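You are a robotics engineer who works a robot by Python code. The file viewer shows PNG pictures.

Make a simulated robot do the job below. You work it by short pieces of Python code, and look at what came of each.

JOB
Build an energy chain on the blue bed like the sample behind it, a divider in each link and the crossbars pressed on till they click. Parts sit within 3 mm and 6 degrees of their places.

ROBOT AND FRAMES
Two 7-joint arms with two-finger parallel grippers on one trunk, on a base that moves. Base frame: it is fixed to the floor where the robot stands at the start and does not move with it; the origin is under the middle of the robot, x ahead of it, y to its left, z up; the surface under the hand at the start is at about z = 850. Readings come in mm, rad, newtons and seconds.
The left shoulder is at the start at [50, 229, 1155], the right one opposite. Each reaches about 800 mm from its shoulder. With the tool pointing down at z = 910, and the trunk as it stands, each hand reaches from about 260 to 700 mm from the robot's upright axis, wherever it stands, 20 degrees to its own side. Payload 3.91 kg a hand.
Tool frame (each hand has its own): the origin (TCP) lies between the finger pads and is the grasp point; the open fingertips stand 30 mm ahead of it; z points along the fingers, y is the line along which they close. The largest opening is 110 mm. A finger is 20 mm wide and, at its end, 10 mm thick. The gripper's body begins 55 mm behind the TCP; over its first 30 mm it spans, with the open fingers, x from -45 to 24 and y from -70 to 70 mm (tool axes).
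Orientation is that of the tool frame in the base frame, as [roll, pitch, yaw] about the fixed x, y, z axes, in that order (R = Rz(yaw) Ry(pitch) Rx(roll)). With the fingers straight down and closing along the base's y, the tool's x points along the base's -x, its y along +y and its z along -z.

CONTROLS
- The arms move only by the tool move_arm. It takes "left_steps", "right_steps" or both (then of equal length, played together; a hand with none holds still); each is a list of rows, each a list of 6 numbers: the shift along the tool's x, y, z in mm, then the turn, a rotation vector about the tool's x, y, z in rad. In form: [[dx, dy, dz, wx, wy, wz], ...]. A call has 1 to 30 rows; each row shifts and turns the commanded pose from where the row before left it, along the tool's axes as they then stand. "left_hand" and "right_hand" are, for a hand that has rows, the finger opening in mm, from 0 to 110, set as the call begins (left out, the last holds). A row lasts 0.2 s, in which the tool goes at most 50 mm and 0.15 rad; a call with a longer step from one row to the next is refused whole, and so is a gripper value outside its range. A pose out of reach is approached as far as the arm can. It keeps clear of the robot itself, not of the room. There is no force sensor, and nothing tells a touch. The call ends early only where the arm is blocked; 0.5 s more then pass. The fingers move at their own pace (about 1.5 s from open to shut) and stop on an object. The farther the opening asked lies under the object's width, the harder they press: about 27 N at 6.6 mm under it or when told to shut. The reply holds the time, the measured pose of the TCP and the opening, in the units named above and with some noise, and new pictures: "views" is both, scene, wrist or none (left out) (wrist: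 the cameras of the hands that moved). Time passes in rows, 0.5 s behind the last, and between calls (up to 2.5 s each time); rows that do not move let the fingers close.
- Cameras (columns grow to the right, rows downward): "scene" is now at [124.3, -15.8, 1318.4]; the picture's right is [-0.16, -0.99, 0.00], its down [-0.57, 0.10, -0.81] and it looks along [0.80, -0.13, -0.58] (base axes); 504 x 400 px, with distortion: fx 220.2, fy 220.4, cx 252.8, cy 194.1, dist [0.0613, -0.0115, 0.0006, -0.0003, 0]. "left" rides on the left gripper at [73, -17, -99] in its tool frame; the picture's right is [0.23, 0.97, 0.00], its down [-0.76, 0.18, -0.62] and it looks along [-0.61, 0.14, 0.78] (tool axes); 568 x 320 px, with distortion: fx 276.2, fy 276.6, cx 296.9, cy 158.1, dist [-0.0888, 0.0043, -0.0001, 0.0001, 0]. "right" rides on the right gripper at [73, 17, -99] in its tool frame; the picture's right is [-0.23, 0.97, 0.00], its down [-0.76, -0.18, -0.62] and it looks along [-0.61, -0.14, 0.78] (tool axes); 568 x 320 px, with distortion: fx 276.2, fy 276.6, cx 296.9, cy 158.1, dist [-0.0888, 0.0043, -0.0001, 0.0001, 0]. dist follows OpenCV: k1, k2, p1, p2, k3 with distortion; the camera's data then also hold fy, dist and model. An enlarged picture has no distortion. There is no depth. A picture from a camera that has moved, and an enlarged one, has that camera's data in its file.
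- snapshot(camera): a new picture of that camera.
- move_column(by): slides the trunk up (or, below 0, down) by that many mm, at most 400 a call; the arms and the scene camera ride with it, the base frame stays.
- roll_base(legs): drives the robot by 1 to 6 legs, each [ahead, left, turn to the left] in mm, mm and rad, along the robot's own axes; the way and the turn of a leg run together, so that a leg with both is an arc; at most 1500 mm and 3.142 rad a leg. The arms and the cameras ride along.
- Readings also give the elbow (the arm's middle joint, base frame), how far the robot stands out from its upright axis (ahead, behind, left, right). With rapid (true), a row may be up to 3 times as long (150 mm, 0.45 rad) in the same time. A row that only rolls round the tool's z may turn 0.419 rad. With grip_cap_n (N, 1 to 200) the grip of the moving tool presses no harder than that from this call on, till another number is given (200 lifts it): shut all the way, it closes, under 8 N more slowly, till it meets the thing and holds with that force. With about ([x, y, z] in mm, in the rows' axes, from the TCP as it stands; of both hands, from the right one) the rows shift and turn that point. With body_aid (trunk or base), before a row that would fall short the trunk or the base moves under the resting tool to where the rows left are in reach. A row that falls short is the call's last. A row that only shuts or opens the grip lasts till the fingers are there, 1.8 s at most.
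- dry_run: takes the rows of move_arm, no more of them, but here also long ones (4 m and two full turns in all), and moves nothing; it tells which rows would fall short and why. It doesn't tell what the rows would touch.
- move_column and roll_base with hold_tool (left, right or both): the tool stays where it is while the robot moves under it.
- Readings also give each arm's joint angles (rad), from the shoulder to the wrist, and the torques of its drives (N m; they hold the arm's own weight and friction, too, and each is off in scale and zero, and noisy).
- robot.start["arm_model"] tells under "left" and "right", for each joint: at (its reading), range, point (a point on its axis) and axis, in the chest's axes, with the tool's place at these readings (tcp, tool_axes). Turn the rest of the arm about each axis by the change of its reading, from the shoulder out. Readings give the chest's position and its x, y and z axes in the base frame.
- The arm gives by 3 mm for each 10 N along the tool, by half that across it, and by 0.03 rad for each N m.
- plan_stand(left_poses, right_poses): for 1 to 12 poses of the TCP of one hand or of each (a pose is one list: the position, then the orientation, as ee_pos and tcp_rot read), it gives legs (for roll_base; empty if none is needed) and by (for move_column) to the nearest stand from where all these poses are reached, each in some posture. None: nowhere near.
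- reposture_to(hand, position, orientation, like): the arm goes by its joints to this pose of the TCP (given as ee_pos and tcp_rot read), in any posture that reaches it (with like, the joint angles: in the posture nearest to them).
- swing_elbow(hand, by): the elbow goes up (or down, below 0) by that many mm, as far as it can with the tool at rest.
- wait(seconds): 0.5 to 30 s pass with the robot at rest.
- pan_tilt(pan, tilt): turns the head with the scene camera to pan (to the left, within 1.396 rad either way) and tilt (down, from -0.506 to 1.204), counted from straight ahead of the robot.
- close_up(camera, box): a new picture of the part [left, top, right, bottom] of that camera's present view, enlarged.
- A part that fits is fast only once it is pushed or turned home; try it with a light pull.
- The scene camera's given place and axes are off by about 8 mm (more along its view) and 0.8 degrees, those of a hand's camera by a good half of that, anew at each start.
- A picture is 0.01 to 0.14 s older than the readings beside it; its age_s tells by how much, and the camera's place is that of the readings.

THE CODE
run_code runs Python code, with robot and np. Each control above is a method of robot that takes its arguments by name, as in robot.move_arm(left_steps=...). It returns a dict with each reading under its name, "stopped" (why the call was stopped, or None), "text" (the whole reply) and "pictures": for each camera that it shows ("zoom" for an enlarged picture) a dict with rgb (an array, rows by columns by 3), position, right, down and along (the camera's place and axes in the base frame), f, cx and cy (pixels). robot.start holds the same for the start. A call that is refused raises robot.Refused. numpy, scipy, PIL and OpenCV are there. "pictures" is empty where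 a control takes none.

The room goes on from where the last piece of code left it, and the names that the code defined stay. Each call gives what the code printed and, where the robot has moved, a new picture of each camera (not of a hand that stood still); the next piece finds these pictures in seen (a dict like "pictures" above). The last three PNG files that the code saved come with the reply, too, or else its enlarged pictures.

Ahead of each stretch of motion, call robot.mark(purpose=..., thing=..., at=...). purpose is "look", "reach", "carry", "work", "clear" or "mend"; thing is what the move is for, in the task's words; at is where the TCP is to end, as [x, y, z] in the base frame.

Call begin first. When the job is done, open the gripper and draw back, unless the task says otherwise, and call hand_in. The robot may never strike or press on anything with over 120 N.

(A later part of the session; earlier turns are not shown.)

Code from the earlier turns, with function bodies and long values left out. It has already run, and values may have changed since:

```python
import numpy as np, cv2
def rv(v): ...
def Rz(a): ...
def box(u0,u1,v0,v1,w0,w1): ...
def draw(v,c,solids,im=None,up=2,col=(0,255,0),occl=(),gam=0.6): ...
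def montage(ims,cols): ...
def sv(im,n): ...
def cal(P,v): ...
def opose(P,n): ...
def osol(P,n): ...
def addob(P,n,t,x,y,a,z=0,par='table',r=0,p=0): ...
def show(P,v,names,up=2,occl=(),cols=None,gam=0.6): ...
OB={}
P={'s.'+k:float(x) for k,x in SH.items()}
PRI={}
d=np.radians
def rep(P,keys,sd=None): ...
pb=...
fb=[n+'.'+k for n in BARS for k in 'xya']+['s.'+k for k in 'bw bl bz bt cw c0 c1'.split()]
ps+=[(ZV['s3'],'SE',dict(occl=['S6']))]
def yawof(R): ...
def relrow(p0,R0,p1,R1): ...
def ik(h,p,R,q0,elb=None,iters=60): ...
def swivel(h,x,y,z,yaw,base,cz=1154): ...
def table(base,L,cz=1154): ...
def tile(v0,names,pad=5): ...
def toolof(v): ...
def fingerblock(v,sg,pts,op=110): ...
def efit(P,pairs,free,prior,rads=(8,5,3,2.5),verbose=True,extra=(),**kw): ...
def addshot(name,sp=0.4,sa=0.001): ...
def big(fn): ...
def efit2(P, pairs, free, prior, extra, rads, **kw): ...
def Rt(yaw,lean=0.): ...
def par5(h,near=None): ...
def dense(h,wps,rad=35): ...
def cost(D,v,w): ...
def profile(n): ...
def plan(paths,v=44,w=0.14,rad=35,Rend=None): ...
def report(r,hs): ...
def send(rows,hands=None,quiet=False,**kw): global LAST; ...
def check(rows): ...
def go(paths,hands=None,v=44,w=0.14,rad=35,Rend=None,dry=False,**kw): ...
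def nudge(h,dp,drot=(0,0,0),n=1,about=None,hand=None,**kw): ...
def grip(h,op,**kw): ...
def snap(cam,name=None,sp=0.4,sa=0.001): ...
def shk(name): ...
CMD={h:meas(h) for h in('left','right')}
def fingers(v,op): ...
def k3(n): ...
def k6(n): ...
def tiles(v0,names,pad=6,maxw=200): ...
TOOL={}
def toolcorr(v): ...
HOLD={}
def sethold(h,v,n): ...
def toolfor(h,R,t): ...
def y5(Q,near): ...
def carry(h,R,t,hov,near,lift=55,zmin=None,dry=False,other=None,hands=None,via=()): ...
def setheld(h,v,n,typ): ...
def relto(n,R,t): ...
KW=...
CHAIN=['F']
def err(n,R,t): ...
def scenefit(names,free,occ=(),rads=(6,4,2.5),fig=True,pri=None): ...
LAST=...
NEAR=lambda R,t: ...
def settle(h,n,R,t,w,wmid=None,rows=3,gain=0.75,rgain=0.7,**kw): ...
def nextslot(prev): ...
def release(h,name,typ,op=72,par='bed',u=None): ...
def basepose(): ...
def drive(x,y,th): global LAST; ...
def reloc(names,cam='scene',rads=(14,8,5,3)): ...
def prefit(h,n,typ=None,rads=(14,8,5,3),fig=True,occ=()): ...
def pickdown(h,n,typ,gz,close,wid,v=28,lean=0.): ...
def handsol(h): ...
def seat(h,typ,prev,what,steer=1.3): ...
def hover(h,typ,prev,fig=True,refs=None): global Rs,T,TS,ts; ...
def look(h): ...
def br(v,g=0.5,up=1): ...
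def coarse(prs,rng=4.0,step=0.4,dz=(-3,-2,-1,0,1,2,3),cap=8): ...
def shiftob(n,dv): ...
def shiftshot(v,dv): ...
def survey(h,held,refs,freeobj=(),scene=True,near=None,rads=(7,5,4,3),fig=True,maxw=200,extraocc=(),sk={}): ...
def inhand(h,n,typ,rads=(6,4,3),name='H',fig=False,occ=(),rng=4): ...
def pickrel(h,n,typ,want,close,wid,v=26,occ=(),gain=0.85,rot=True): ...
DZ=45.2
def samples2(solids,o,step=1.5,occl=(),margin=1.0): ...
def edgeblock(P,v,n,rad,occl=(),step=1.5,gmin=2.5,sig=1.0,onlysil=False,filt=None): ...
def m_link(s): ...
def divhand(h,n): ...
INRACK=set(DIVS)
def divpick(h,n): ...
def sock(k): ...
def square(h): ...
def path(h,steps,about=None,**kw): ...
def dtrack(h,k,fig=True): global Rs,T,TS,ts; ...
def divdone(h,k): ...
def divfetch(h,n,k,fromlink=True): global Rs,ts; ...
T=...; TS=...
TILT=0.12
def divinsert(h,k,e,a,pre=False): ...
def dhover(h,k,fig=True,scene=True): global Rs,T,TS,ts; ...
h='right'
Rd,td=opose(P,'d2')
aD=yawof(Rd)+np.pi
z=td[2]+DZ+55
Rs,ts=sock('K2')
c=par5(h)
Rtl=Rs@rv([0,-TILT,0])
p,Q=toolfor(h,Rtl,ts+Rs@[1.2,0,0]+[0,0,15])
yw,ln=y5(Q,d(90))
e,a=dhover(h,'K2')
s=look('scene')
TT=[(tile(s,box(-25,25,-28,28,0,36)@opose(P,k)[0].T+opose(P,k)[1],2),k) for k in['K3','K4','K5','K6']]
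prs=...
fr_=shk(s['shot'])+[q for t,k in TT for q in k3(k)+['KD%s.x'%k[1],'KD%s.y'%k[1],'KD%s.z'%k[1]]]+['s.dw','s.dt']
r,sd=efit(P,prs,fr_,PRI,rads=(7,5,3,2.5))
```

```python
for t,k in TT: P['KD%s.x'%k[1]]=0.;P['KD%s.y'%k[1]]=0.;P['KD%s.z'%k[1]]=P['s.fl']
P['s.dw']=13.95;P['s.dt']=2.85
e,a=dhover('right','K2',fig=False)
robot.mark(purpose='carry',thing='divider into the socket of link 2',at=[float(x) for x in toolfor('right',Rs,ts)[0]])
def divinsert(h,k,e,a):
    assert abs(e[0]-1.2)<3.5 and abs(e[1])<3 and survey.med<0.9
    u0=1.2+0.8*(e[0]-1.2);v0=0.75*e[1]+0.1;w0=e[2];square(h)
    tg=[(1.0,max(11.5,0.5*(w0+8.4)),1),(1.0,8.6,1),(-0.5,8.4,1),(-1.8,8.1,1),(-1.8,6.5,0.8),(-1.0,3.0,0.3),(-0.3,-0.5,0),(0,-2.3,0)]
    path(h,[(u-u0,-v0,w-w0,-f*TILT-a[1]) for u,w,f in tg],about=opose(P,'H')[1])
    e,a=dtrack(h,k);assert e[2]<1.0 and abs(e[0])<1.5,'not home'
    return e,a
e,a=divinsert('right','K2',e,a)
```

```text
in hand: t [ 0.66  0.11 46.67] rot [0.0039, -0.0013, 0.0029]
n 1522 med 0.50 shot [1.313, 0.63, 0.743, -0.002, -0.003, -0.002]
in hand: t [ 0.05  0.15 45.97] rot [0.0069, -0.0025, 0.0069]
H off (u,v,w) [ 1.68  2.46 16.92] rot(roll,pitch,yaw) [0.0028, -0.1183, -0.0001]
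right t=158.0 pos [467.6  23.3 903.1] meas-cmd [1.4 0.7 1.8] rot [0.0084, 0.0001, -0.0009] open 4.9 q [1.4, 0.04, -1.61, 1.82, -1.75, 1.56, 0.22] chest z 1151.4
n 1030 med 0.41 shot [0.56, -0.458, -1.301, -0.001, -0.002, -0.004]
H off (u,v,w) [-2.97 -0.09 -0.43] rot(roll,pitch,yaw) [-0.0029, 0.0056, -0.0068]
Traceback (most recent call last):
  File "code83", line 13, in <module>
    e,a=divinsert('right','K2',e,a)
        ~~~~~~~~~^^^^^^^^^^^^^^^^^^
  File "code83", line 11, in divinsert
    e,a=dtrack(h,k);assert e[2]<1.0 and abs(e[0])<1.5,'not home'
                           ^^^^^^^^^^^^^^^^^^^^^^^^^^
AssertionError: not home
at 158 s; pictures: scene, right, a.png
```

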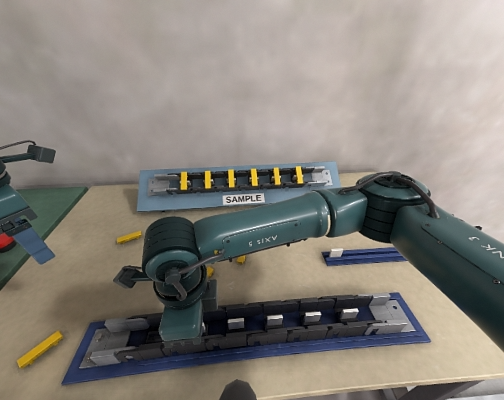

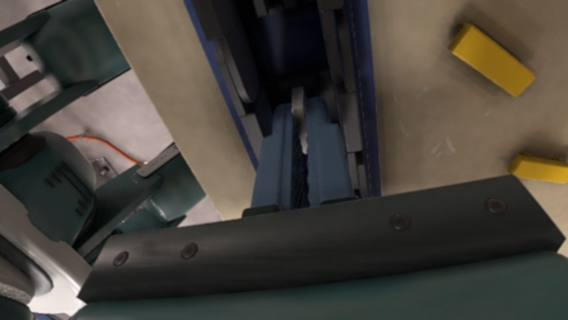

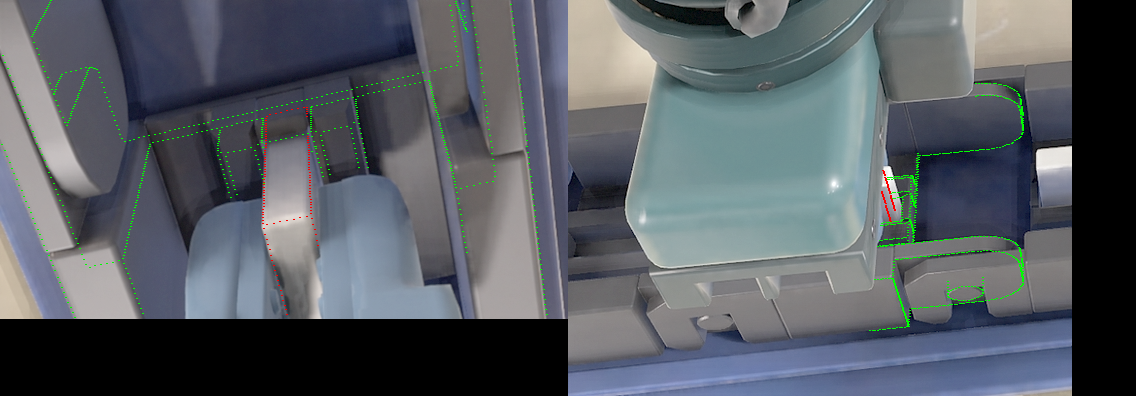

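```python
divdone('right','K2')
e,a=divfetch('right','d1','K1')
```

```text
right t=161.2 pos [ 603.2 -293.9  924. ] meas-cmd [-1.2 -0.6 -0.7] rot [0.005, 0.0005, -0.0036] open 13.8 q [1.41, 0.93, -1.49, 1.84, -1.67, 1.55, -0.65] chest z 1151.3
n 323 med 0.50 shot [0.027, 0.046, -0.509, 0.001, -0.001, 0.006]
in hand: t [ 1.49 -0.3  70.22] rot [-0.0012, -0.0002, 0.0083]
right t=162.5 pos [ 602.3 -292.6  899.9] meas-cmd [-1.8 -0.5  0.2] rot [0.004, 0.0016, -0.0056] open 5.0 q [1.37, 0.92, -1.51, 1.82, -1.71, 1.5, -0.65] chest z 1151.3
n 195 med 0.37 shot [-0.686, -1.827, -0.723, 0.001, 0.001, 0.005]
in hand: t [-1.01 -0.1  45.61] rot [-0.0018, -0.0017, 0.0087]
right t=165.6 pos [468.4  99.8 919.7] meas-cmd [0.4 1.7 0.7] rot [0.0093, -0.0006, -0.0005] open 4.9 q [1.46, -0.28, -1.62, 1.44, -1.66, 1.65, 0.16] chest z 1153.4
in hand: t [ 0.18  0.15 45.43] rot [0.0, -0.0004, 0.0008]
n 1434 med 0.46 shot [1.784, -0.095, -1.06, -0.001, -0.001, -0.001]
in hand: t [-0.77  0.11 45.95] rot [0.0043, -0.0002, 0.0076]
H off (u,v,w) [ 0.2   1.63 14.94] rot(roll,pitch,yaw) [0.0019, -0.1109, 0.0027]
at 166 s; pictures: scene, right, a.png
```

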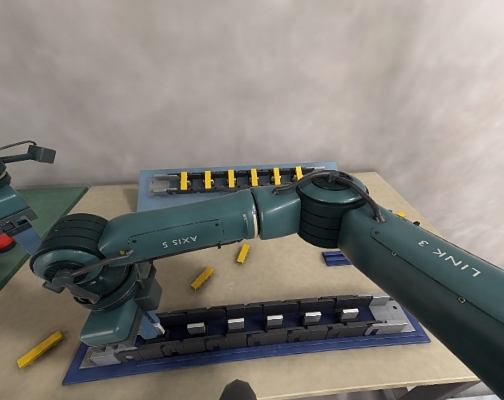

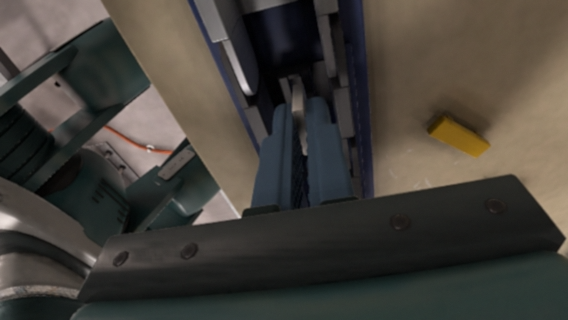

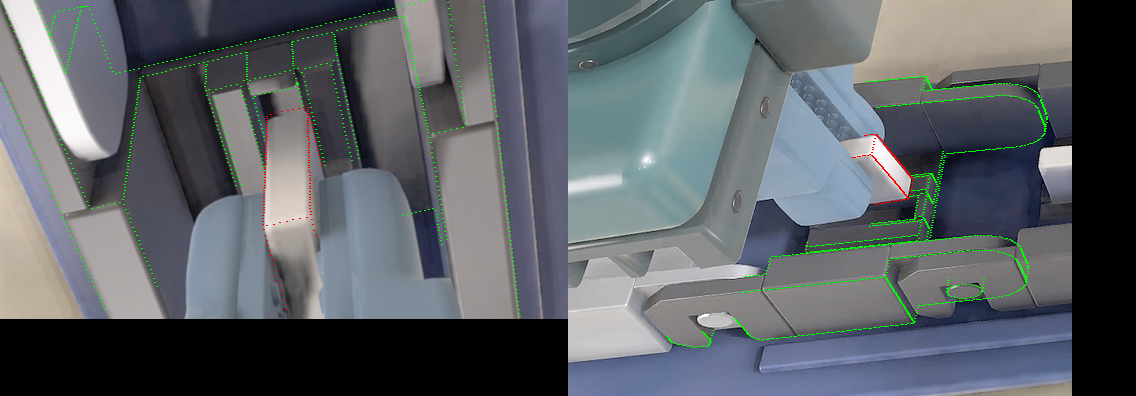

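```python
robot.mark(purpose='carry',thing='divider into the socket of link 1',at=[float(x) for x in toolfor('right',Rs,ts)[0]])
e,a=divinsert('right','K1',e,a)
```

```text
right t=167.3 pos [467.2  93.9 903.9] meas-cmd [0.5 0.4 1.8] rot [0.0014, -0.001, -0.0006] open 4.9 q [1.42, -0.2, -1.63, 1.54, -1.72, 1.55, 0.18] chest z 1153.5
n 1032 med 0.43 shot [0.7, -1.528, -0.609, 0.0, -0.002, -0.005]
H off (u,v,w) [ 0.09  0.26 -0.64] rot(roll,pitch,yaw) [-0.0033, -0.0069, 0.0011]
at 167 s; pictures: scene, right, a.png
```

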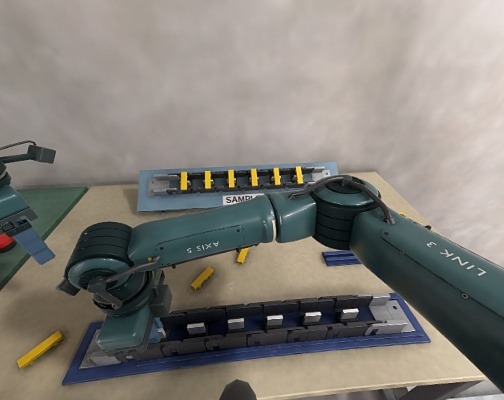

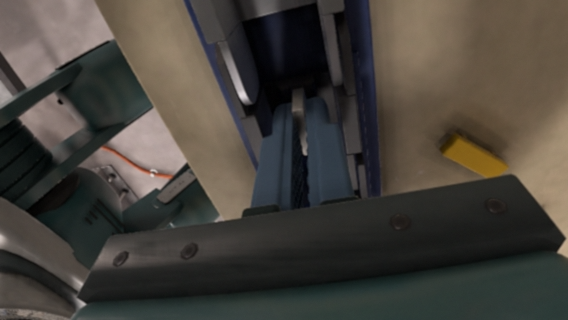

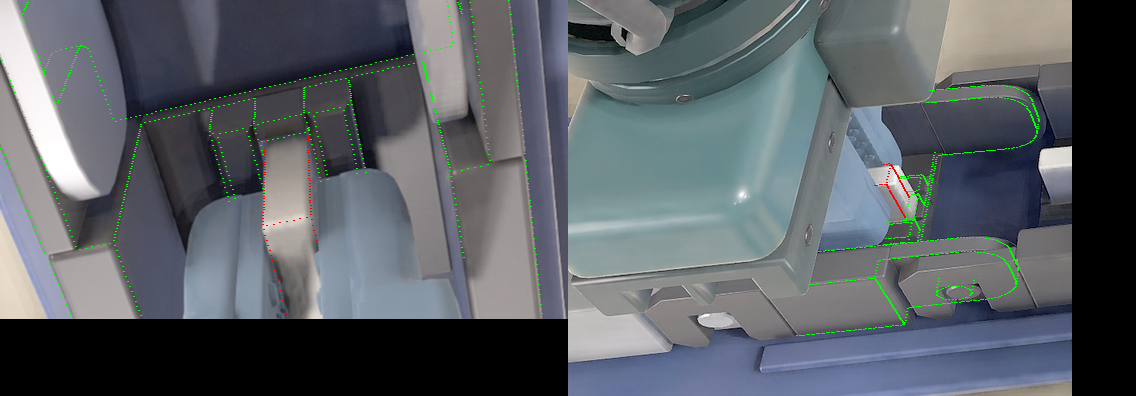

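```python
divdone('right','K1')
c=par5('right');go({'right':[[c[0],c[1],c[2]+45,c[3]]]},quiet=True)
BZ=36.3
R6,t6=opose(P,'c6');R1,t1_=opose(P,'c1');a6=P['c6.a'];a1=P['c1.a']+np.pi;c=par5('right')
WR=[[c[0]+30,c[1]-80,975,c[3]],[t6[0],t6[1],t6[2]+BZ+65,a6],[t6[0],t6[1],t6[2]+BZ+24,a6]]
WL=[[t1_[0],t1_[1],t1_[2]+BZ+65,a1],[t1_[0],t1_[1],t1_[2]+BZ+24,a1]]
robot.mark(purpose='reach',thing='crossbar for link 6',at=[float(t6[0]),float(t6[1]),float(t6[2]+BZ)])
go({'right':WR,'left':WL},{'right':72,'left':72})
print(inhand('left','c1','bar'));print(inhand('right','c6','bar'))
Rv=look('right');Rh,th=opose(P,'H');z1=tile(Rv,['H'],5);Lv=look('left');z2=tile(Lv,['c1'],5)
sv(montage([br(z1,0.8,1.5),br(z2,0.8,1.5),draw(z1,cal(P,z1),osol(P,'H'),up=1.5)],2),'a')
```

```text
right t=172.8 pos [ 728.4 -527.3  906.8] meas-cmd [-0.  -0.2 -4. ] rot [0.0038, -0.0016, 0.0002] open 72.1 q [1.4, 0.81, -1.42, 0.77, -1.67, 1.51, -0.17] chest z 1153.4
left t=172.8 pos [479.2 285.  911.3] meas-cmd [ 1.8 -0.2  0.5] rot [0.0075, -0.0037, 0.0006] open 72.5 q [1.42, 1.47, -1.61, 2.25, -1.7, 1.44, -1.55] chest z 1153.4
n 192 med|r| 0.21 inl 0.93
H.x=1.51, H.y=-0.01, H.z=0.29, H.a=-0.0037, H.r=-0.0029, H.p=0.0059
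in hand: t [ 0.98  3.21 60.77] rot [-0.0047, 0.0128, -0.0047]
(np.float64(0.21013572639421474), np.float64(1.5116473015436565))
n 192 med|r| 0.35 inl 0.95
H.x=-0.97, H.y=-0.95, H.z=0.65, H.a=0.0061, H.r=-0.0207, H.p=-0.0016
in hand: t [-0.79 -0.13 57.47] rot [-0.0233, -0.001, 0.0072]
(np.float64(0.35240807407218516), np.float64(0.9730600998849221))
at 173 s; pictures: scene, right, left, a.png
```

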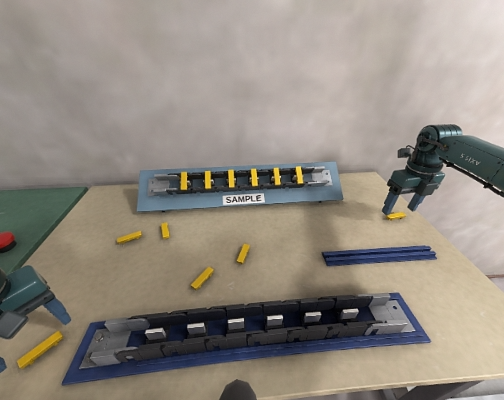

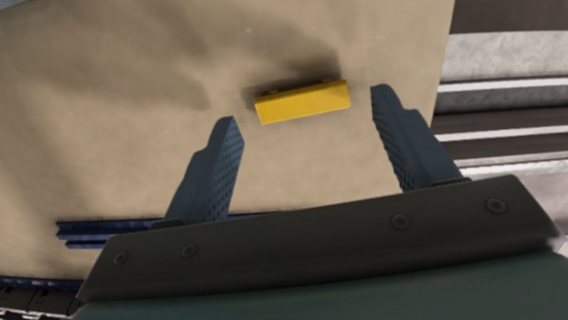

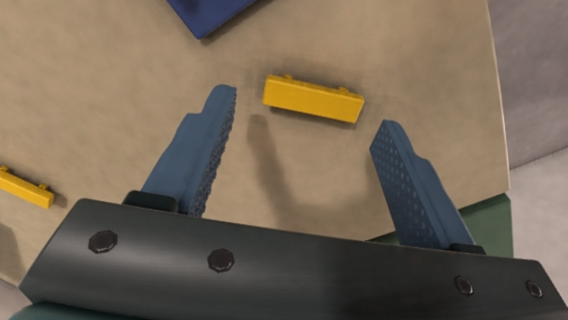

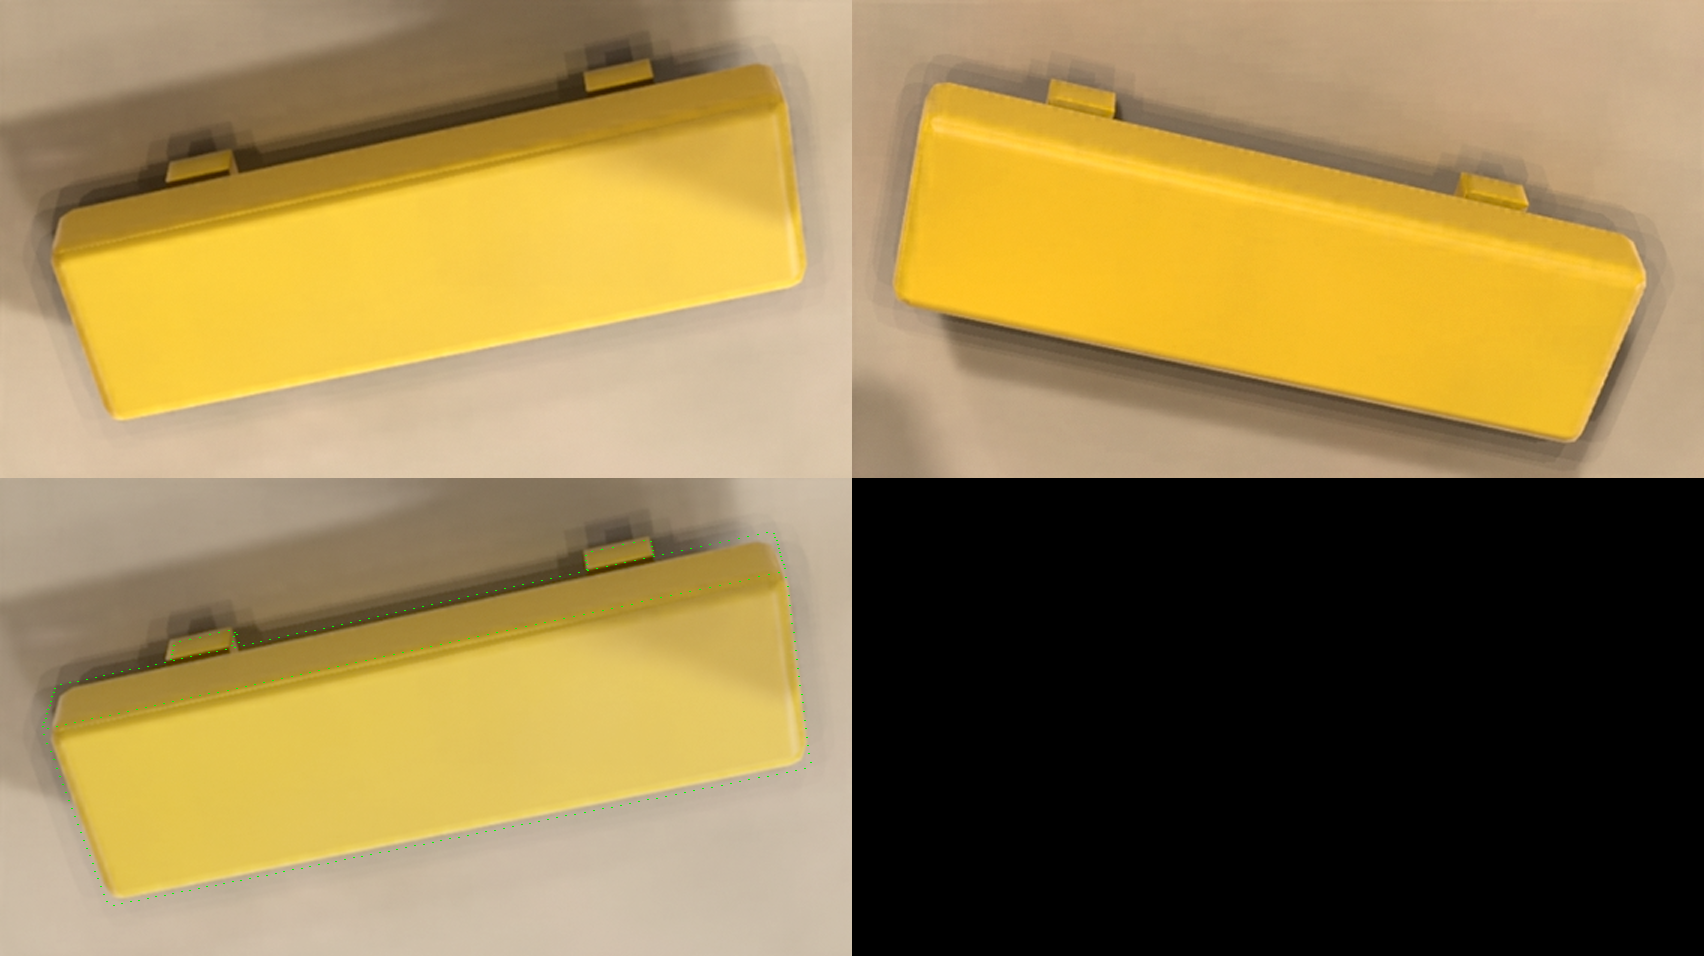

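```python
z1['shot']=Rv['shot'];z2['shot']=Lv['shot']
for zz,n in((z1,'c6'),(z2,'c1')): shiftshot(zz,coarse([(zz,n,KW['bar'])],rng=3))
pb2=pb+[(z1,'c6'),(z2,'c1')]
r,sd=efit(P,pb2,fb+['s.bevb']+shk(z1['shot'])+shk(z2['shot']),{**PRI,'s.bevb':(1.3,0.1)},rads=(5,4,3,2.5),onlysil=True,step=0.8,gmin=4);rep(P,fb[-7:]+['s.bevb'],sd)
def barhand(h,n,fig=False):
    v=look(h);HS=handsol(h);addob(P,'H','bar',0,0,0,par=opose(P,n));T=[tile(v,['H'],9)]
    prs=[(t,'H',dict(occl=[HS],**KW['bar'])) for t in T];shiftob('H',coarse(prs,rng=4))
    r,sd=efit(P,prs,k6('H'),{k:(0,0.002) for k in('H.r','H.p')},rads=(6,4,3));sethold(h,v,'H')
    if fig: sv(show(P,T[0],['H'],up=1,occl=[HS]),'a')
    return np.median(np.abs(r)),len(r)
BZ=30+P['s.bz']+1.2;print(BZ)
def bardown(h,n):
    m,k=barhand(h,n);assert m<0.7 and k>100
    Rr,tr=HOLD[h];p,R=CMD[h];dp=R@(tr-[0,0,BZ]);assert np.abs(dp[:2]).max()<6;dp[:2]*=0.85;c=par5(h)
    da=(yawof(opose(P,'H')[0])-y5(TOOL[h][0],0)[0]+np.pi/2)%np.pi-np.pi/2
    go({h:[list(c[:3]+dp)+[c[3]+da,c[4]]]},v=16)
    return barhand(h,n,True)
print(bardown('right','c6'))
```

```text
n 2721 med|r| 0.21 inl 0.96
s.bw=7.99(0.01), s.bl=27.91(0.02), s.bz=4.87(0.05), s.bt=7.57(0.08), s.cw=7.50(0.04), s.c0=14.00(0.04), s.c1=19.10(0.04), s.bevb=1.46(0.07)
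36.06690436499406
n 196 med|r| 0.31 inl 0.98
in hand: t [-0.82 -0.28 57.45] rot [-0.0036, 0.0004, -0.0026]
right t=173.6 pos [ 728.4 -527.   886.3] meas-cmd [ 0.7 -0.  -3.1] rot [0.004, -0.0036, 0.0028] open 72.1 q [1.37, 0.8, -1.42, 0.75, -1.67, 1.47, -0.17] chest z 1153.4
n 194 med|r| 0.42 inl 0.94
in hand: t [-0.42  0.95 36.64] rot [-0.0043, 0.0044, -0.0024]
(np.float64(0.42379758286792013), 194)
at 174 s; pictures: scene, right, a.png
```

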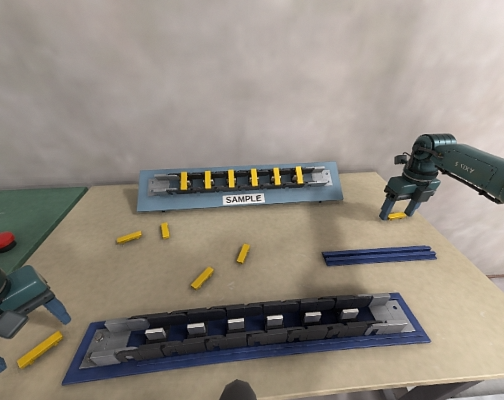

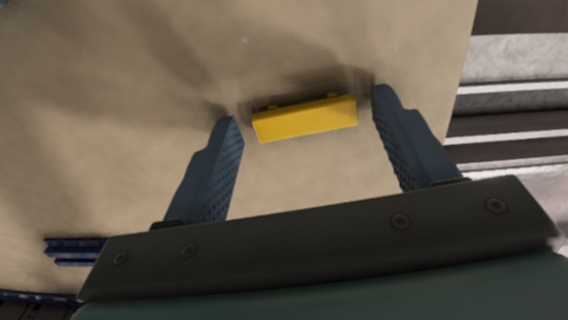

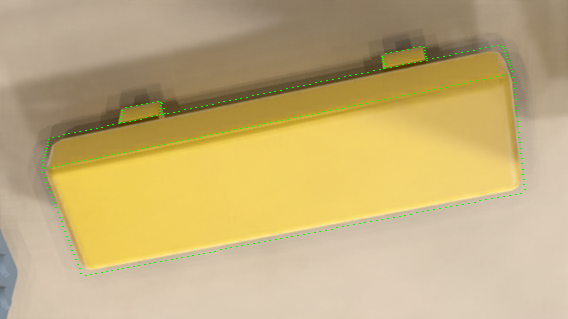

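```python
def barseat(k):
    R,t=opose(P,k);return R,t+R@[0,0,P['s.H']-P['s.bz']]
def bargrip(h,n):
    grip(h,47,quiet=True);print('opening',LAST[h+'_opening']);assert 52<LAST[h+'_opening']<57
    m,k=barhand(h,n);assert m<0.7 and k>80;square(h)
def barcarry(h,k,near,via=()):
    global Rs,ts
    Rs,ts=barseat(k)
    # the bar is symmetric: take the end-for-end choice that suits the wrist
    p,Q=toolfor(h,Rs,ts)
    if abs(y5(Q,near)[0]-near)>1.5: HOLD[h]=(HOLD[h][0]@Rz(np.pi),HOLD[h][1])
    robot.mark(purpose='carry',thing='crossbar for link '+k[1],at=[float(x) for x in toolfor(h,Rs,ts)[0]])
    carry(h,Rs,ts,9.5,near,lift=65,via=via)
def bhover(h,k,fig=True,rot=0.004):
    global Rs,ts,T,TS
    i=CHAIN.index(k);square(h);oc=[n for n in OB if n[:2] in('KD','KB')]
    v,T,TS,sd=survey(h,('H','bar'),CHAIN[i-1:i+2]+['bed'],freeobj=k3(k)+[k+'.z'] if LIFT else k3(k),near=box(-45,45,-30,30,-30,20)@Rs.T+ts,fig=False,sk=dict(rot=rot),extraocc=oc)
    Rs,ts=barseat(k);e,a=err('H',Rs,ts);rep(P,k3(k)+[k+'.z'])
    if fig:
        z=tile(v,box(-22,22,-30,30,-8,14)@Rs.T+ts,3)
        sv(montage([show(P,t,[k,'H'],up=1,occl=[handsol(h)]+oc+[CHAIN[i-1],CHAIN[i+1]]) for t in [z]+TS[-1:]],2),'a')
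    return e,a
LIFT=False
bargrip('right','c6')
barcarry('right','K6',d(90))
e,a=bhover('right','K6')
```

```text
opening 55.0
n 102 med|r| 0.13 inl 0.92
in hand: t [ 2.48  1.99 32.16] rot [-0.0037, 0.0034, -0.0031]
right t=177.7 pos [ 465.8 -262.5  929. ] meas-cmd [ 2.1 -0.9  0.5] rot [0.0016, -0.0056, -0.0045] open 55.0 q [1.39, 1.08, -1.52, 2.39, -1.71, 1.55, -0.25] chest z 1154.3
n 1804 med 0.43 shot [1.4, -0.422, 0.485, -0.004, -0.001, -0.003]
in hand: t [ 2.89  2.5  31.45] rot [0.004, 0.0016, -0.0041]
H off (u,v,w) [ 1.75  2.64 10.7 ] rot(roll,pitch,yaw) [0.0044, 0.001, -0.0093]
K6.x=420.74, K6.y=1.09, K6.a=-0.0073, K6.z=0.20
at 178 s; pictures: scene, right, a.png
```

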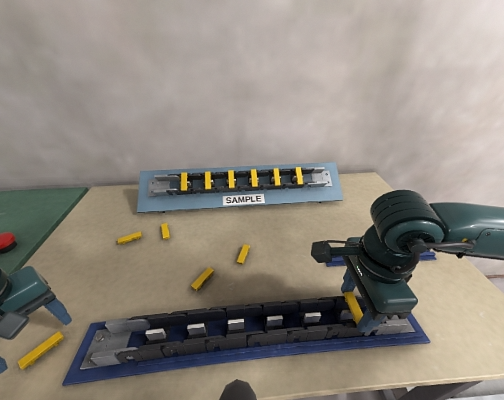

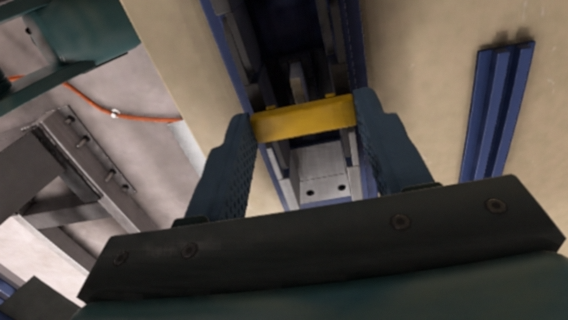

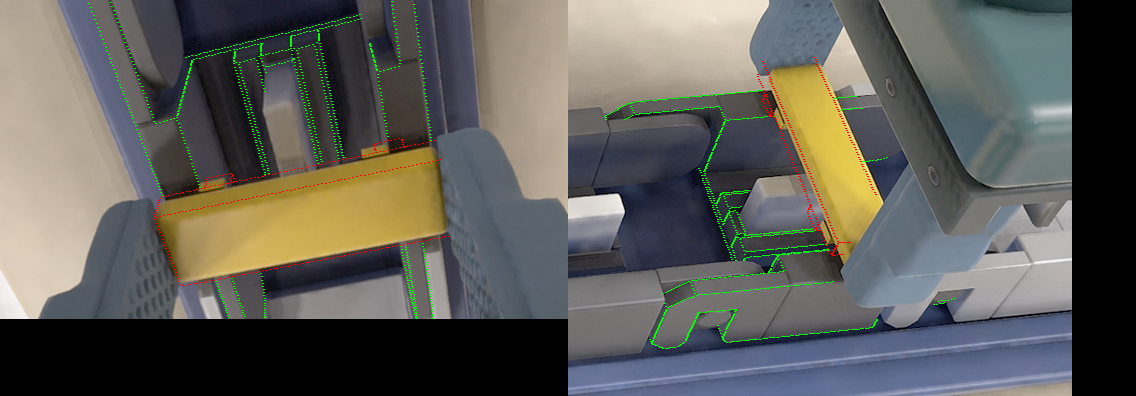

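```python
def bhover(h,k,fig=True,rot=0.004,sp=(0.7,0.25,0.5)):
    global Rs,ts,T,TS
    i=CHAIN.index(k);square(h);oc=[n for n in OB if n[:2] in('KD','KB')];refs=CHAIN[i-1:i+2]+['bed']
    v0=look(h);setheld(h,v0,'H','bar');keep=HOLD[h]
    v,T,TS,sd=survey(h,None,refs,freeobj=k3(k)+([k+'.z'] if LIFT else []),near=box(-45,45,-30,30,-30,20)@Rs.T+ts,fig=False,extraocc=oc+[osol(P,'H')])
    HOLD[h]=keep;setheld(h,v,'H','bar');HS=handsol(h);Rh,th=opose(P,'H')
    z=tile(v,box(-16,16,-30,30,-4,14)@Rh.T+th,3)
    prs=[(z,'H',dict(occl=[HS,k],**KW['bar']))]+[(t,'H',dict(occl=[HS,k],sig=1.5,**KW['bar'])) for t in TS]
    pri={'H.x':(0,sp[0]),'H.y':(0,sp[1]),'H.z':(0,sp[2]),'H.a':(0,0.003),'H.r':(0,0.003),'H.p':(0,rot)}
    r,sd=efit(P,prs,k6('H'),pri,rads=(5,4,3),verbose=False);print('bar n',len(r),'med %.2f'%np.median(np.abs(r)),end=' ');sethold(h,v,'H')
    Rs,ts=barseat(k);e,a=err('H',Rs,ts);rep(P,k3(k)+[k+'.z'])
    if fig: sv(montage([show(P,t,[k,'H'],up=1,occl=[HS]+oc+[CHAIN[i-1],CHAIN[i+1]]) for t in [z]+TS[-1:]],2),'a')
    return e,a
HOLD['right']=(HOLD['right'][0],np.array([-0.42,0,36.64]))
e,a=bhover('right','K6')
```

```text
n 1631 med 0.43 shot [2.12, 1.105, 0.949, 0.002, -0.005, -0.004]
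bar n 298 med 0.55 in hand: t [ 0.19 -0.02 35.6 ] rot [0.0026, -0.0016, -0.0034]
H off (u,v,w) [4.88 0.13 6.66] rot(roll,pitch,yaw) [0.0016, 0.0045, -0.0099]
K6.x=420.96, K6.y=1.12, K6.a=-0.0074, K6.z=0.20
at 178 s; pictures: a.png
```

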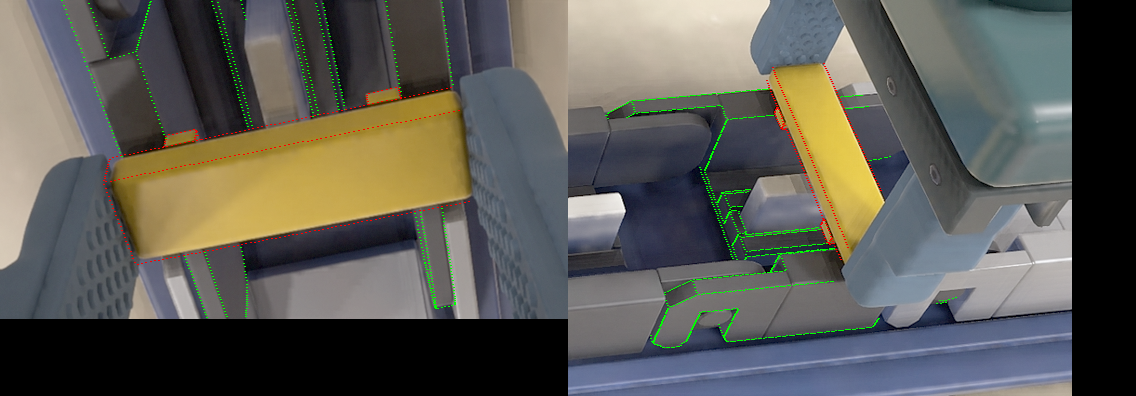

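```python
def bmove(h,e,a,ws,gu=0.92,gv=0.6,gr=0.7,u1=0.,v1=0.):
    p0,R0=CMD[h];th=opose(P,'H')[1];Q=rv(-Rs@a*gr);p,R=p0,R0;rows=[]
    for w in ws:
        p1=th+Q@(p0-th)+Rs@[-gu*(e[0]-u1),-gv*(e[1]-v1),w-e[2]];R1=Q@R0;rows.append(relrow(p,R,p1,R1));p,R=p1,R1
    return send({h:rows})
bmove('right',e,a,[7.0,6.0,3.0])
e,a=bhover('right','K6');print(LAST['right_joint torques'])
```

```text
right t=178.6 pos [ 464.7 -258.   925. ] meas-cmd [ 0.9 -1.   0.2] rot [0.0037, -0.0078, -0.0045] open 55.0 q [1.38, 1.06, -1.52, 2.38, -1.73, 1.55, -0.24] chest z 1154.3
n 1606 med 0.43 shot [1.35, 1.082, 0.882, 0.002, -0.005, -0.002]
bar n 341 med 0.46 in hand: t [ 0.   -0.21 35.9 ] rot [0.0029, -0.0043, -0.0038]
H off (u,v,w) [-0.04 -0.31  2.13] rot(roll,pitch,yaw) [0.0021, 0.0025, -0.0016]
K6.x=420.98, K6.y=1.11, K6.a=-0.0077, K6.z=0.20
[7.49, 0.23, 4.43, 1.79, 0.02, 0.09, 0.03]
at 179 s; pictures: scene, right, a.png
```

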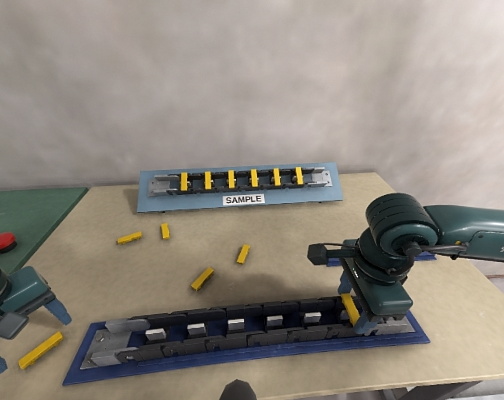

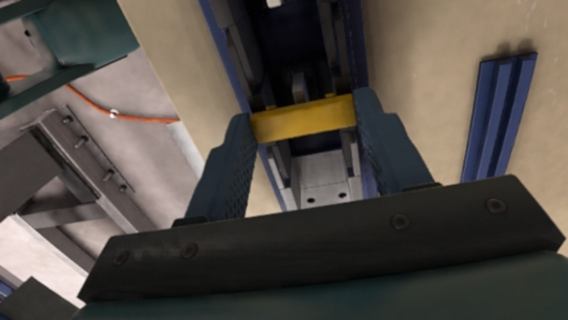

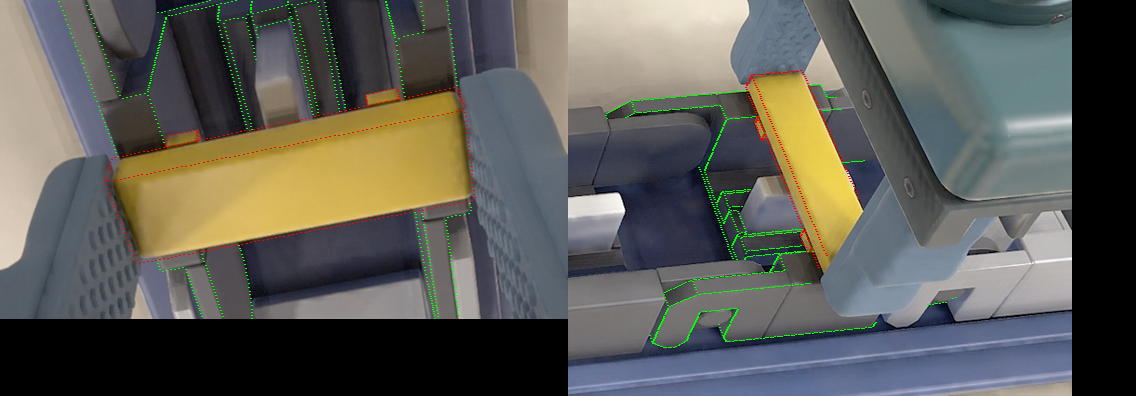

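```python
robot.mark(purpose='work',thing='crossbar on link 6: press till it clicks',at=[float(x) for x in toolfor('right',Rs,ts)[0]])
bmove('right',e,a,[-1.5,-5.0],gu=0.5,gv=0.3,gr=0)
e,a=bhover('right','K6');print(LAST['right_joint torques']);print([l for l in LAST['text'].split('\n') if 'click' in l.lower() or 'sound' in l.lower()])
```

```text
right t=179.2 pos [ 464.9 -257.   923.8] meas-cmd [1.1 0.  6.1] rot [0.0017, -0.0058, -0.0044] open 55.0 q [1.37, 1.05, -1.53, 2.38, -1.73, 1.55, -0.24] chest z 1154.8
n 1543 med 0.40 shot [2.477, 0.544, 0.19, 0.0, -0.005, -0.003]
bar n 300 med 0.68 in hand: t [ 0.06 -0.13 35.76] rot [0.0025, -0.0067, -0.0037]
H off (u,v,w) [-0.83 -0.2   1.1 ] rot(roll,pitch,yaw) [0.0004, -0.0038, -0.0018]
K6.x=421.28, K6.y=0.98, K6.a=-0.0074, K6.z=0.20
[3.01, -0.53, 1.28, 0.59, -0.14, -0.94, -0.05]
[]
at 179 s; pictures: scene, a.png
```

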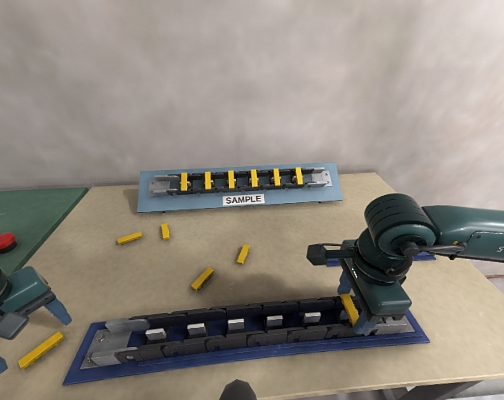

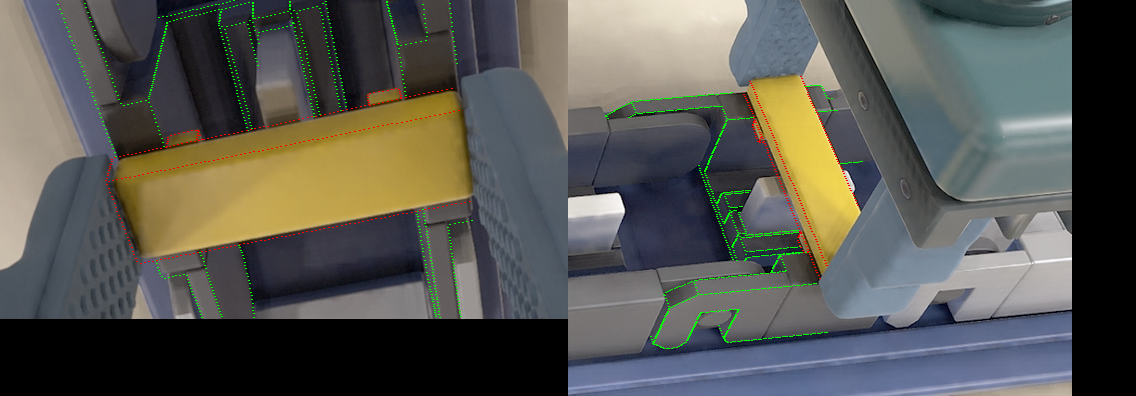

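```python
nudge('right',[0,0,-4.0],n=1)
e,a=bhover('right','K6');print(LAST['right_joint torques'])
```

```text
right t=179.7 pos [ 464.7 -256.9  923.3] meas-cmd [0.9 0.1 9.6] rot [0.0007, -0.0108, -0.0044] open 55.0 q [1.37, 1.05, -1.53, 2.38, -1.74, 1.55, -0.24] chest z 1153.4
n 1610 med 0.44 shot [1.188, 0.441, 0.113, 0.002, -0.005, -0.003]
bar n 343 med 0.39 in hand: t [-0.09 -0.21 35.54] rot [-0.0006, -0.0085, 0.0026]
H off (u,v,w) [-0.16 -0.2   1.02] rot(roll,pitch,yaw) [0.0025, -0.0055, 0.0023]
K6.x=420.99, K6.y=0.99, K6.a=-0.0065, K6.z=0.20
[0.75, -1.24, -1.28, 0.29, -0.35, -1.22, 0.02]
at 180 s; pictures: scene, a.png
```

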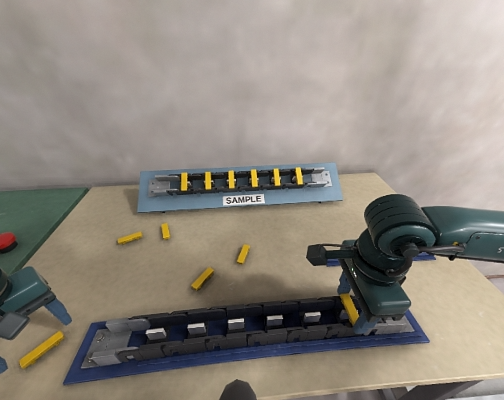

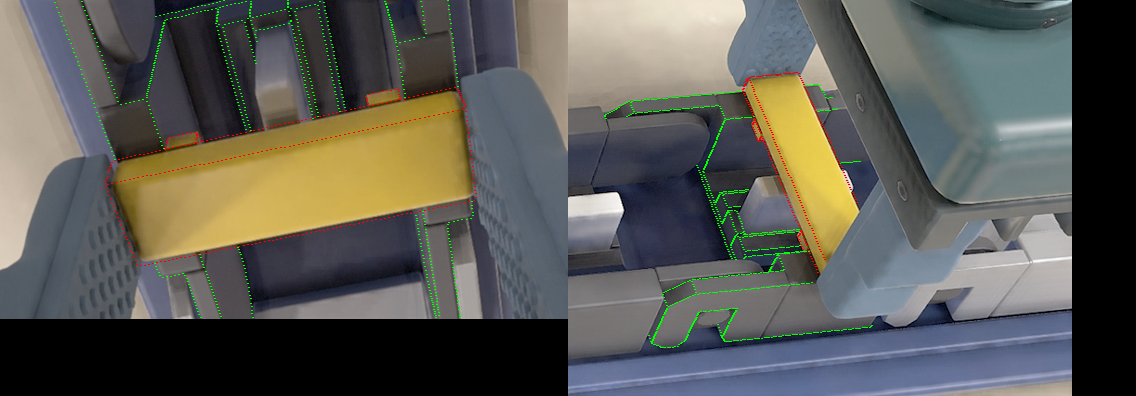

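```python
for i in range(1,7): P['Sb%d.y'%i]=0.;P['Sb%d.z'%i]=P['s.H']-P['s.bz'];P['Sd%d.z'%i]=3.
ps2=[(p[0],p[1],dict(p[2],**(dict(onlysil=True,gmin=4,step=0.8) if p[1][:2]=='Sb' else {}))) for p in ps]
r,sd=efit(P,[p for p in ps2 if p[1][:2] not in('Sb','Sd')],['smp.'+k for k in 'xyzarp'],{},rads=(5,3,2.5))
f3=['Sb%d.z'%i for i in range(2,7)]+['Sd%d.z'%i for i in range(2,7)]
r,sd=efit(P,ps2,f3,{},rads=(4,3,2.5));print([round(P[k]-(P['s.H']-P['s.bz'] if k[1]=='b' else P['s.fl']),2) for k in f3])
robot.mark(purpose='work',thing='crossbar on link 6: light pull',at=[float(x) for x in toolfor('right',Rs,ts+[0,0,3])[0]])
nudge('right',[0,0,13.0],n=2)
LIFT=True
e,a=bhover('right','K6',sp=(0.7,0.25,0.5));print(LAST['right_joint torques'])
```

```text
n 3239 med|r| 0.23 inl 0.95
n 4905 med|r| 0.22 inl 0.96
[np.float64(0.38), np.float64(0.53), np.float64(0.35), np.float64(0.12), np.float64(0.14), np.float64(-0.6), np.float64(-0.73), np.float64(-0.83), np.float64(-0.68), np.float64(-0.49)]
right t=180.7 pos [ 464.7 -256.6  925.7] meas-cmd [ 0.9  0.4 -1. ] rot [0.0047, -0.0078, -0.0045] open 54.7 q [1.38, 1.06, -1.52, 2.38, -1.73, 1.55, -0.23] chest z 1154.8
n 1559 med 0.53 shot [1.329, 1.516, 2.142, 0.005, -0.006, 0.002]
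bar n 337 med 0.63 in hand: t [-0.15 -0.2  35.5 ] rot [-0.0001, -0.0099, 0.0035]
H off (u,v,w) [ 0.22 -0.16  0.45] rot(roll,pitch,yaw) [0.0018, -0.0011, 0.0061]
K6.x=420.64, K6.y=0.72, K6.a=-0.0113, K6.z=2.38
[8.7, 1.12, 4.97, 1.21, -0.09, 0.07, -0.04]
at 181 s; pictures: scene, a.png
```

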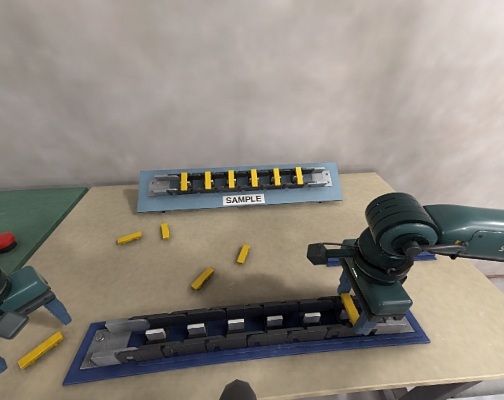

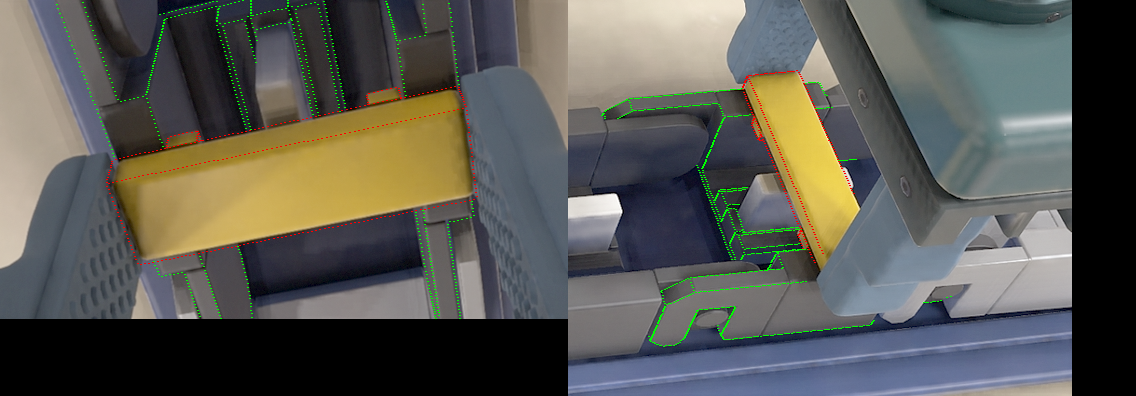

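```python
def bardone(h,k,e):
    i=k[1];dz=P[k+'.z']-0.2;dv=np.clip(0.5-P[k+'.y'],-1,1);du=np.clip(70*int(i)-P[k+'.x'],-0.5,0.5)
    robot.mark(purpose='carry',thing='link %s with its crossbar back down on the bed'%i,at=[float(x) for x in CMD[h][0]-[0,0,dz]])
    nudge(h,Rs@[du,dv,0]+[0,0,-dz-0.9],n=1,quiet=True)
    robot.mark(purpose='clear',thing='crossbar on link '+i,at=[float(x) for x in CMD[h][0]+[0,0,50]])
    grip(h,72,quiet=True);P[k+'.z']=0.2;addob(P,'KB'+i,'bar',e[0],e[1],0,z=P['s.H']-P['s.bz']+0.3,par=k)
bardone('right','K6',e);LIFT=False
c=par5('right');go({'right':[[c[0],c[1],c[2]+55,c[3]],[520,-470,1030,d(60)]]},rad=40)
def barpick(h,n):
    R,t=opose(P,n);robot.mark(purpose='reach',thing='crossbar',at=[float(t[0]),float(t[1]),float(t[2]+BZ)])
    m,k=bardown(h,n);tr=HOLD[h][1].copy();assert m<0.7 and k>100 and abs(tr[0])<3 and abs(tr[1])<5
    if not 35.0<tr[2]<37.6:
        nudge(h,[0,0,BZ+0.2-tr[2]],n=1);barhand(h,n);tr=HOLD[h][1].copy();assert 34.7<tr[2]<38
    grip(h,47,quiet=True);print('opening',LAST[h+'_opening']);assert 52<LAST[h+'_opening']<57
    square(h);HOLD[h]=(HOLD[h][0],np.array([tr[0]+0.2,0,tr[2]-0.3]))
barpick('left','c1')
barcarry('left','K1',d(270))
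e,a=bhover('left','K1')
```

```text
right t=183.9 pos [ 519.5 -472.1 1028. ] meas-cmd [-0.5 -2.1 -2. ] rot [0.0081, -0.004, -0.0042] open 71.9 q [1.5, 1.49, -1.28, 1.96, -1.49, 1.77, -0.56] chest z 1154.9
n 194 med|r| 0.11 inl 0.95
in hand: t [ 1.03  3.37 60.88] rot [-0.0007, 0.0086, -0.0037]
left t=184.9 pos [477.  284.7 885.9] meas-cmd [ 2.2 -1.8 -0.1] rot [0.0075, -0.0037, 0.0043] open 72.5 q [1.36, 1.46, -1.65, 2.24, -1.77, 1.37, -1.54] chest z 1154.9
n 194 med|r| 0.32 inl 0.96
in hand: t [-1.21 -0.18 35.75] rot [-0.0046, 0.0059, -0.006]
opening 54.9
left t=188.2 pos [469.6  91.  932.9] meas-cmd [ 1.6 -0.7  1.1] rot [0.0061, 0.0006, 0.0] open 54.9 q [1.53, 0.82, -1.65, 2.33, -1.66, 1.52, -0.07] chest z 1151.7
n 1392 med 0.50 shot [-1.922, -1.742, -1.062, -0.001, 0.007, 0.003]
bar n 249 med 0.37 in hand: t [-0.83  0.08 35.56] rot [-0.001, -0.0025, -0.0015]
H off (u,v,w) [0.48 1.6  9.07] rot(roll,pitch,yaw) [-0.0099, 0.0101, 0.0008]
K1.x=69.31, K1.y=0.70, K1.a=0.0032, K1.z=0.20
at 188 s; pictures: scene, right, left, a.png
```

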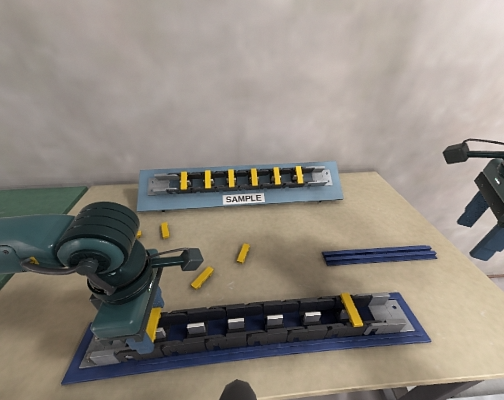

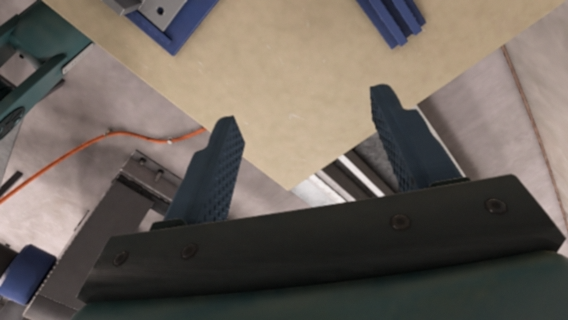

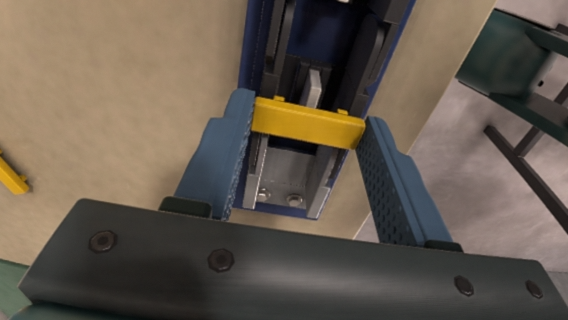

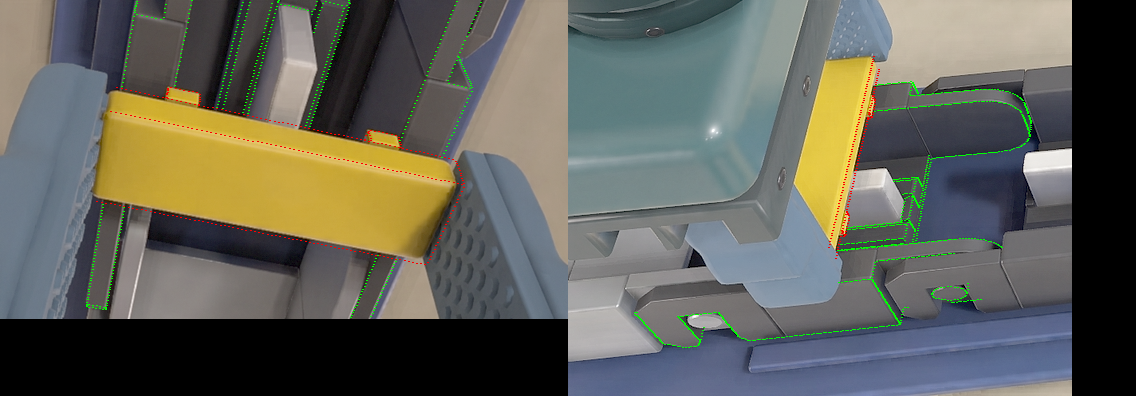

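```python
def barfix(h,k,e,a,press=7.0):
    global LIFT
    assert abs(e[0])<4 and abs(e[1])<3.2 and 6<e[2]<13
    bmove(h,e,a,[7.0,5.0,2.6],gu=0.8,gv=0.75)
    e,a=bhover(h,k);assert e[2]<4.1 and abs(e[1])<1.0 and abs(e[0])<2.0,'lugs not in'
    robot.mark(purpose='work',thing='crossbar on link %s: press till it clicks'%k[1],at=[float(x) for x in toolfor(h,Rs,ts)[0]])
    bmove(h,e,a,[1.8,-2.5,-press] if abs(e[0])>0.8 else [-2.5,-press],gu=0.7,gv=0.3,gr=0.3)
    e,a=bhover(h,k);assert e[2]<1.7,'not down';w0=e[2]
    robot.mark(purpose='work',thing='crossbar on link %s: light pull'%k[1],at=[float(x) for x in toolfor(h,Rs,ts+[0,0,3])[0]])
    nudge(h,[0,0,press+4.3],n=2);LIFT=True;P[k+'.z']=2.0
    try: e,a=bhover(h,k)
    finally: LIFT=False
    print('LATCHED' if e[2]<w0+0.5 and P[k+'.z']>1.4 else 'NOT SURE')
    return e,a
e,a=barfix('left','K1',e,a)
```

```text
left t=189.1 pos [466.1  92.3 924.7] meas-cmd [-0.5 -0.  -0.6] rot [0.0052, 0.0013, 0.0026] open 54.9 q [1.52, 0.83, -1.66, 2.33, -1.69, 1.51, -0.06] chest z 1151.7
n 1397 med 0.50 shot [-1.831, -0.819, -0.005, -0.001, 0.006, 0.002]
bar n 208 med 0.13 in hand: t [-0.57  0.03 35.16] rot [-0.0006, -0.0016, -0.002]
H off (u,v,w) [0.94 0.41 3.56] rot(roll,pitch,yaw) [-0.0011, 0.0027, -0.0001]
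K1.x=69.52, K1.y=0.81, K1.a=0.0028, K1.z=0.20
left t=189.9 pos [468.3  92.6 923.7] meas-cmd [ 1.9 -0.4  8.9] rot [0.004, 0.0016, 0.0025] open 54.9 q [1.51, 0.83, -1.66, 2.33, -1.7, 1.51, -0.07] chest z 1151.9
n 1379 med 0.47 shot [-1.93, -1.026, -1.417, -0.002, 0.007, 0.002]
bar n 233 med 0.21 in hand: t [-0.65  0.06 35.22] rot [-0.0007, -0.0004, -0.0017]
H off (u,v,w) [ 0.58 -0.15  1.89] rot(roll,pitch,yaw) [-0.0022, 0.0039, -0.0008]
K1.x=69.88, K1.y=0.86, K1.a=0.0023, K1.z=0.20
Traceback (most recent call last):
  File "code95", line 16, in <module>
    e,a=barfix('left','K1',e,a)
        ~~~~~~^^^^^^^^^^^^^^^^^
  File "code95", line 9, in barfix
    e,a=bhover(h,k);assert e[2]<1.7,'not down';w0=e[2]
                           ^^^^^^^^
AssertionError: not down
at 190 s; pictures: scene, left, a.png
```

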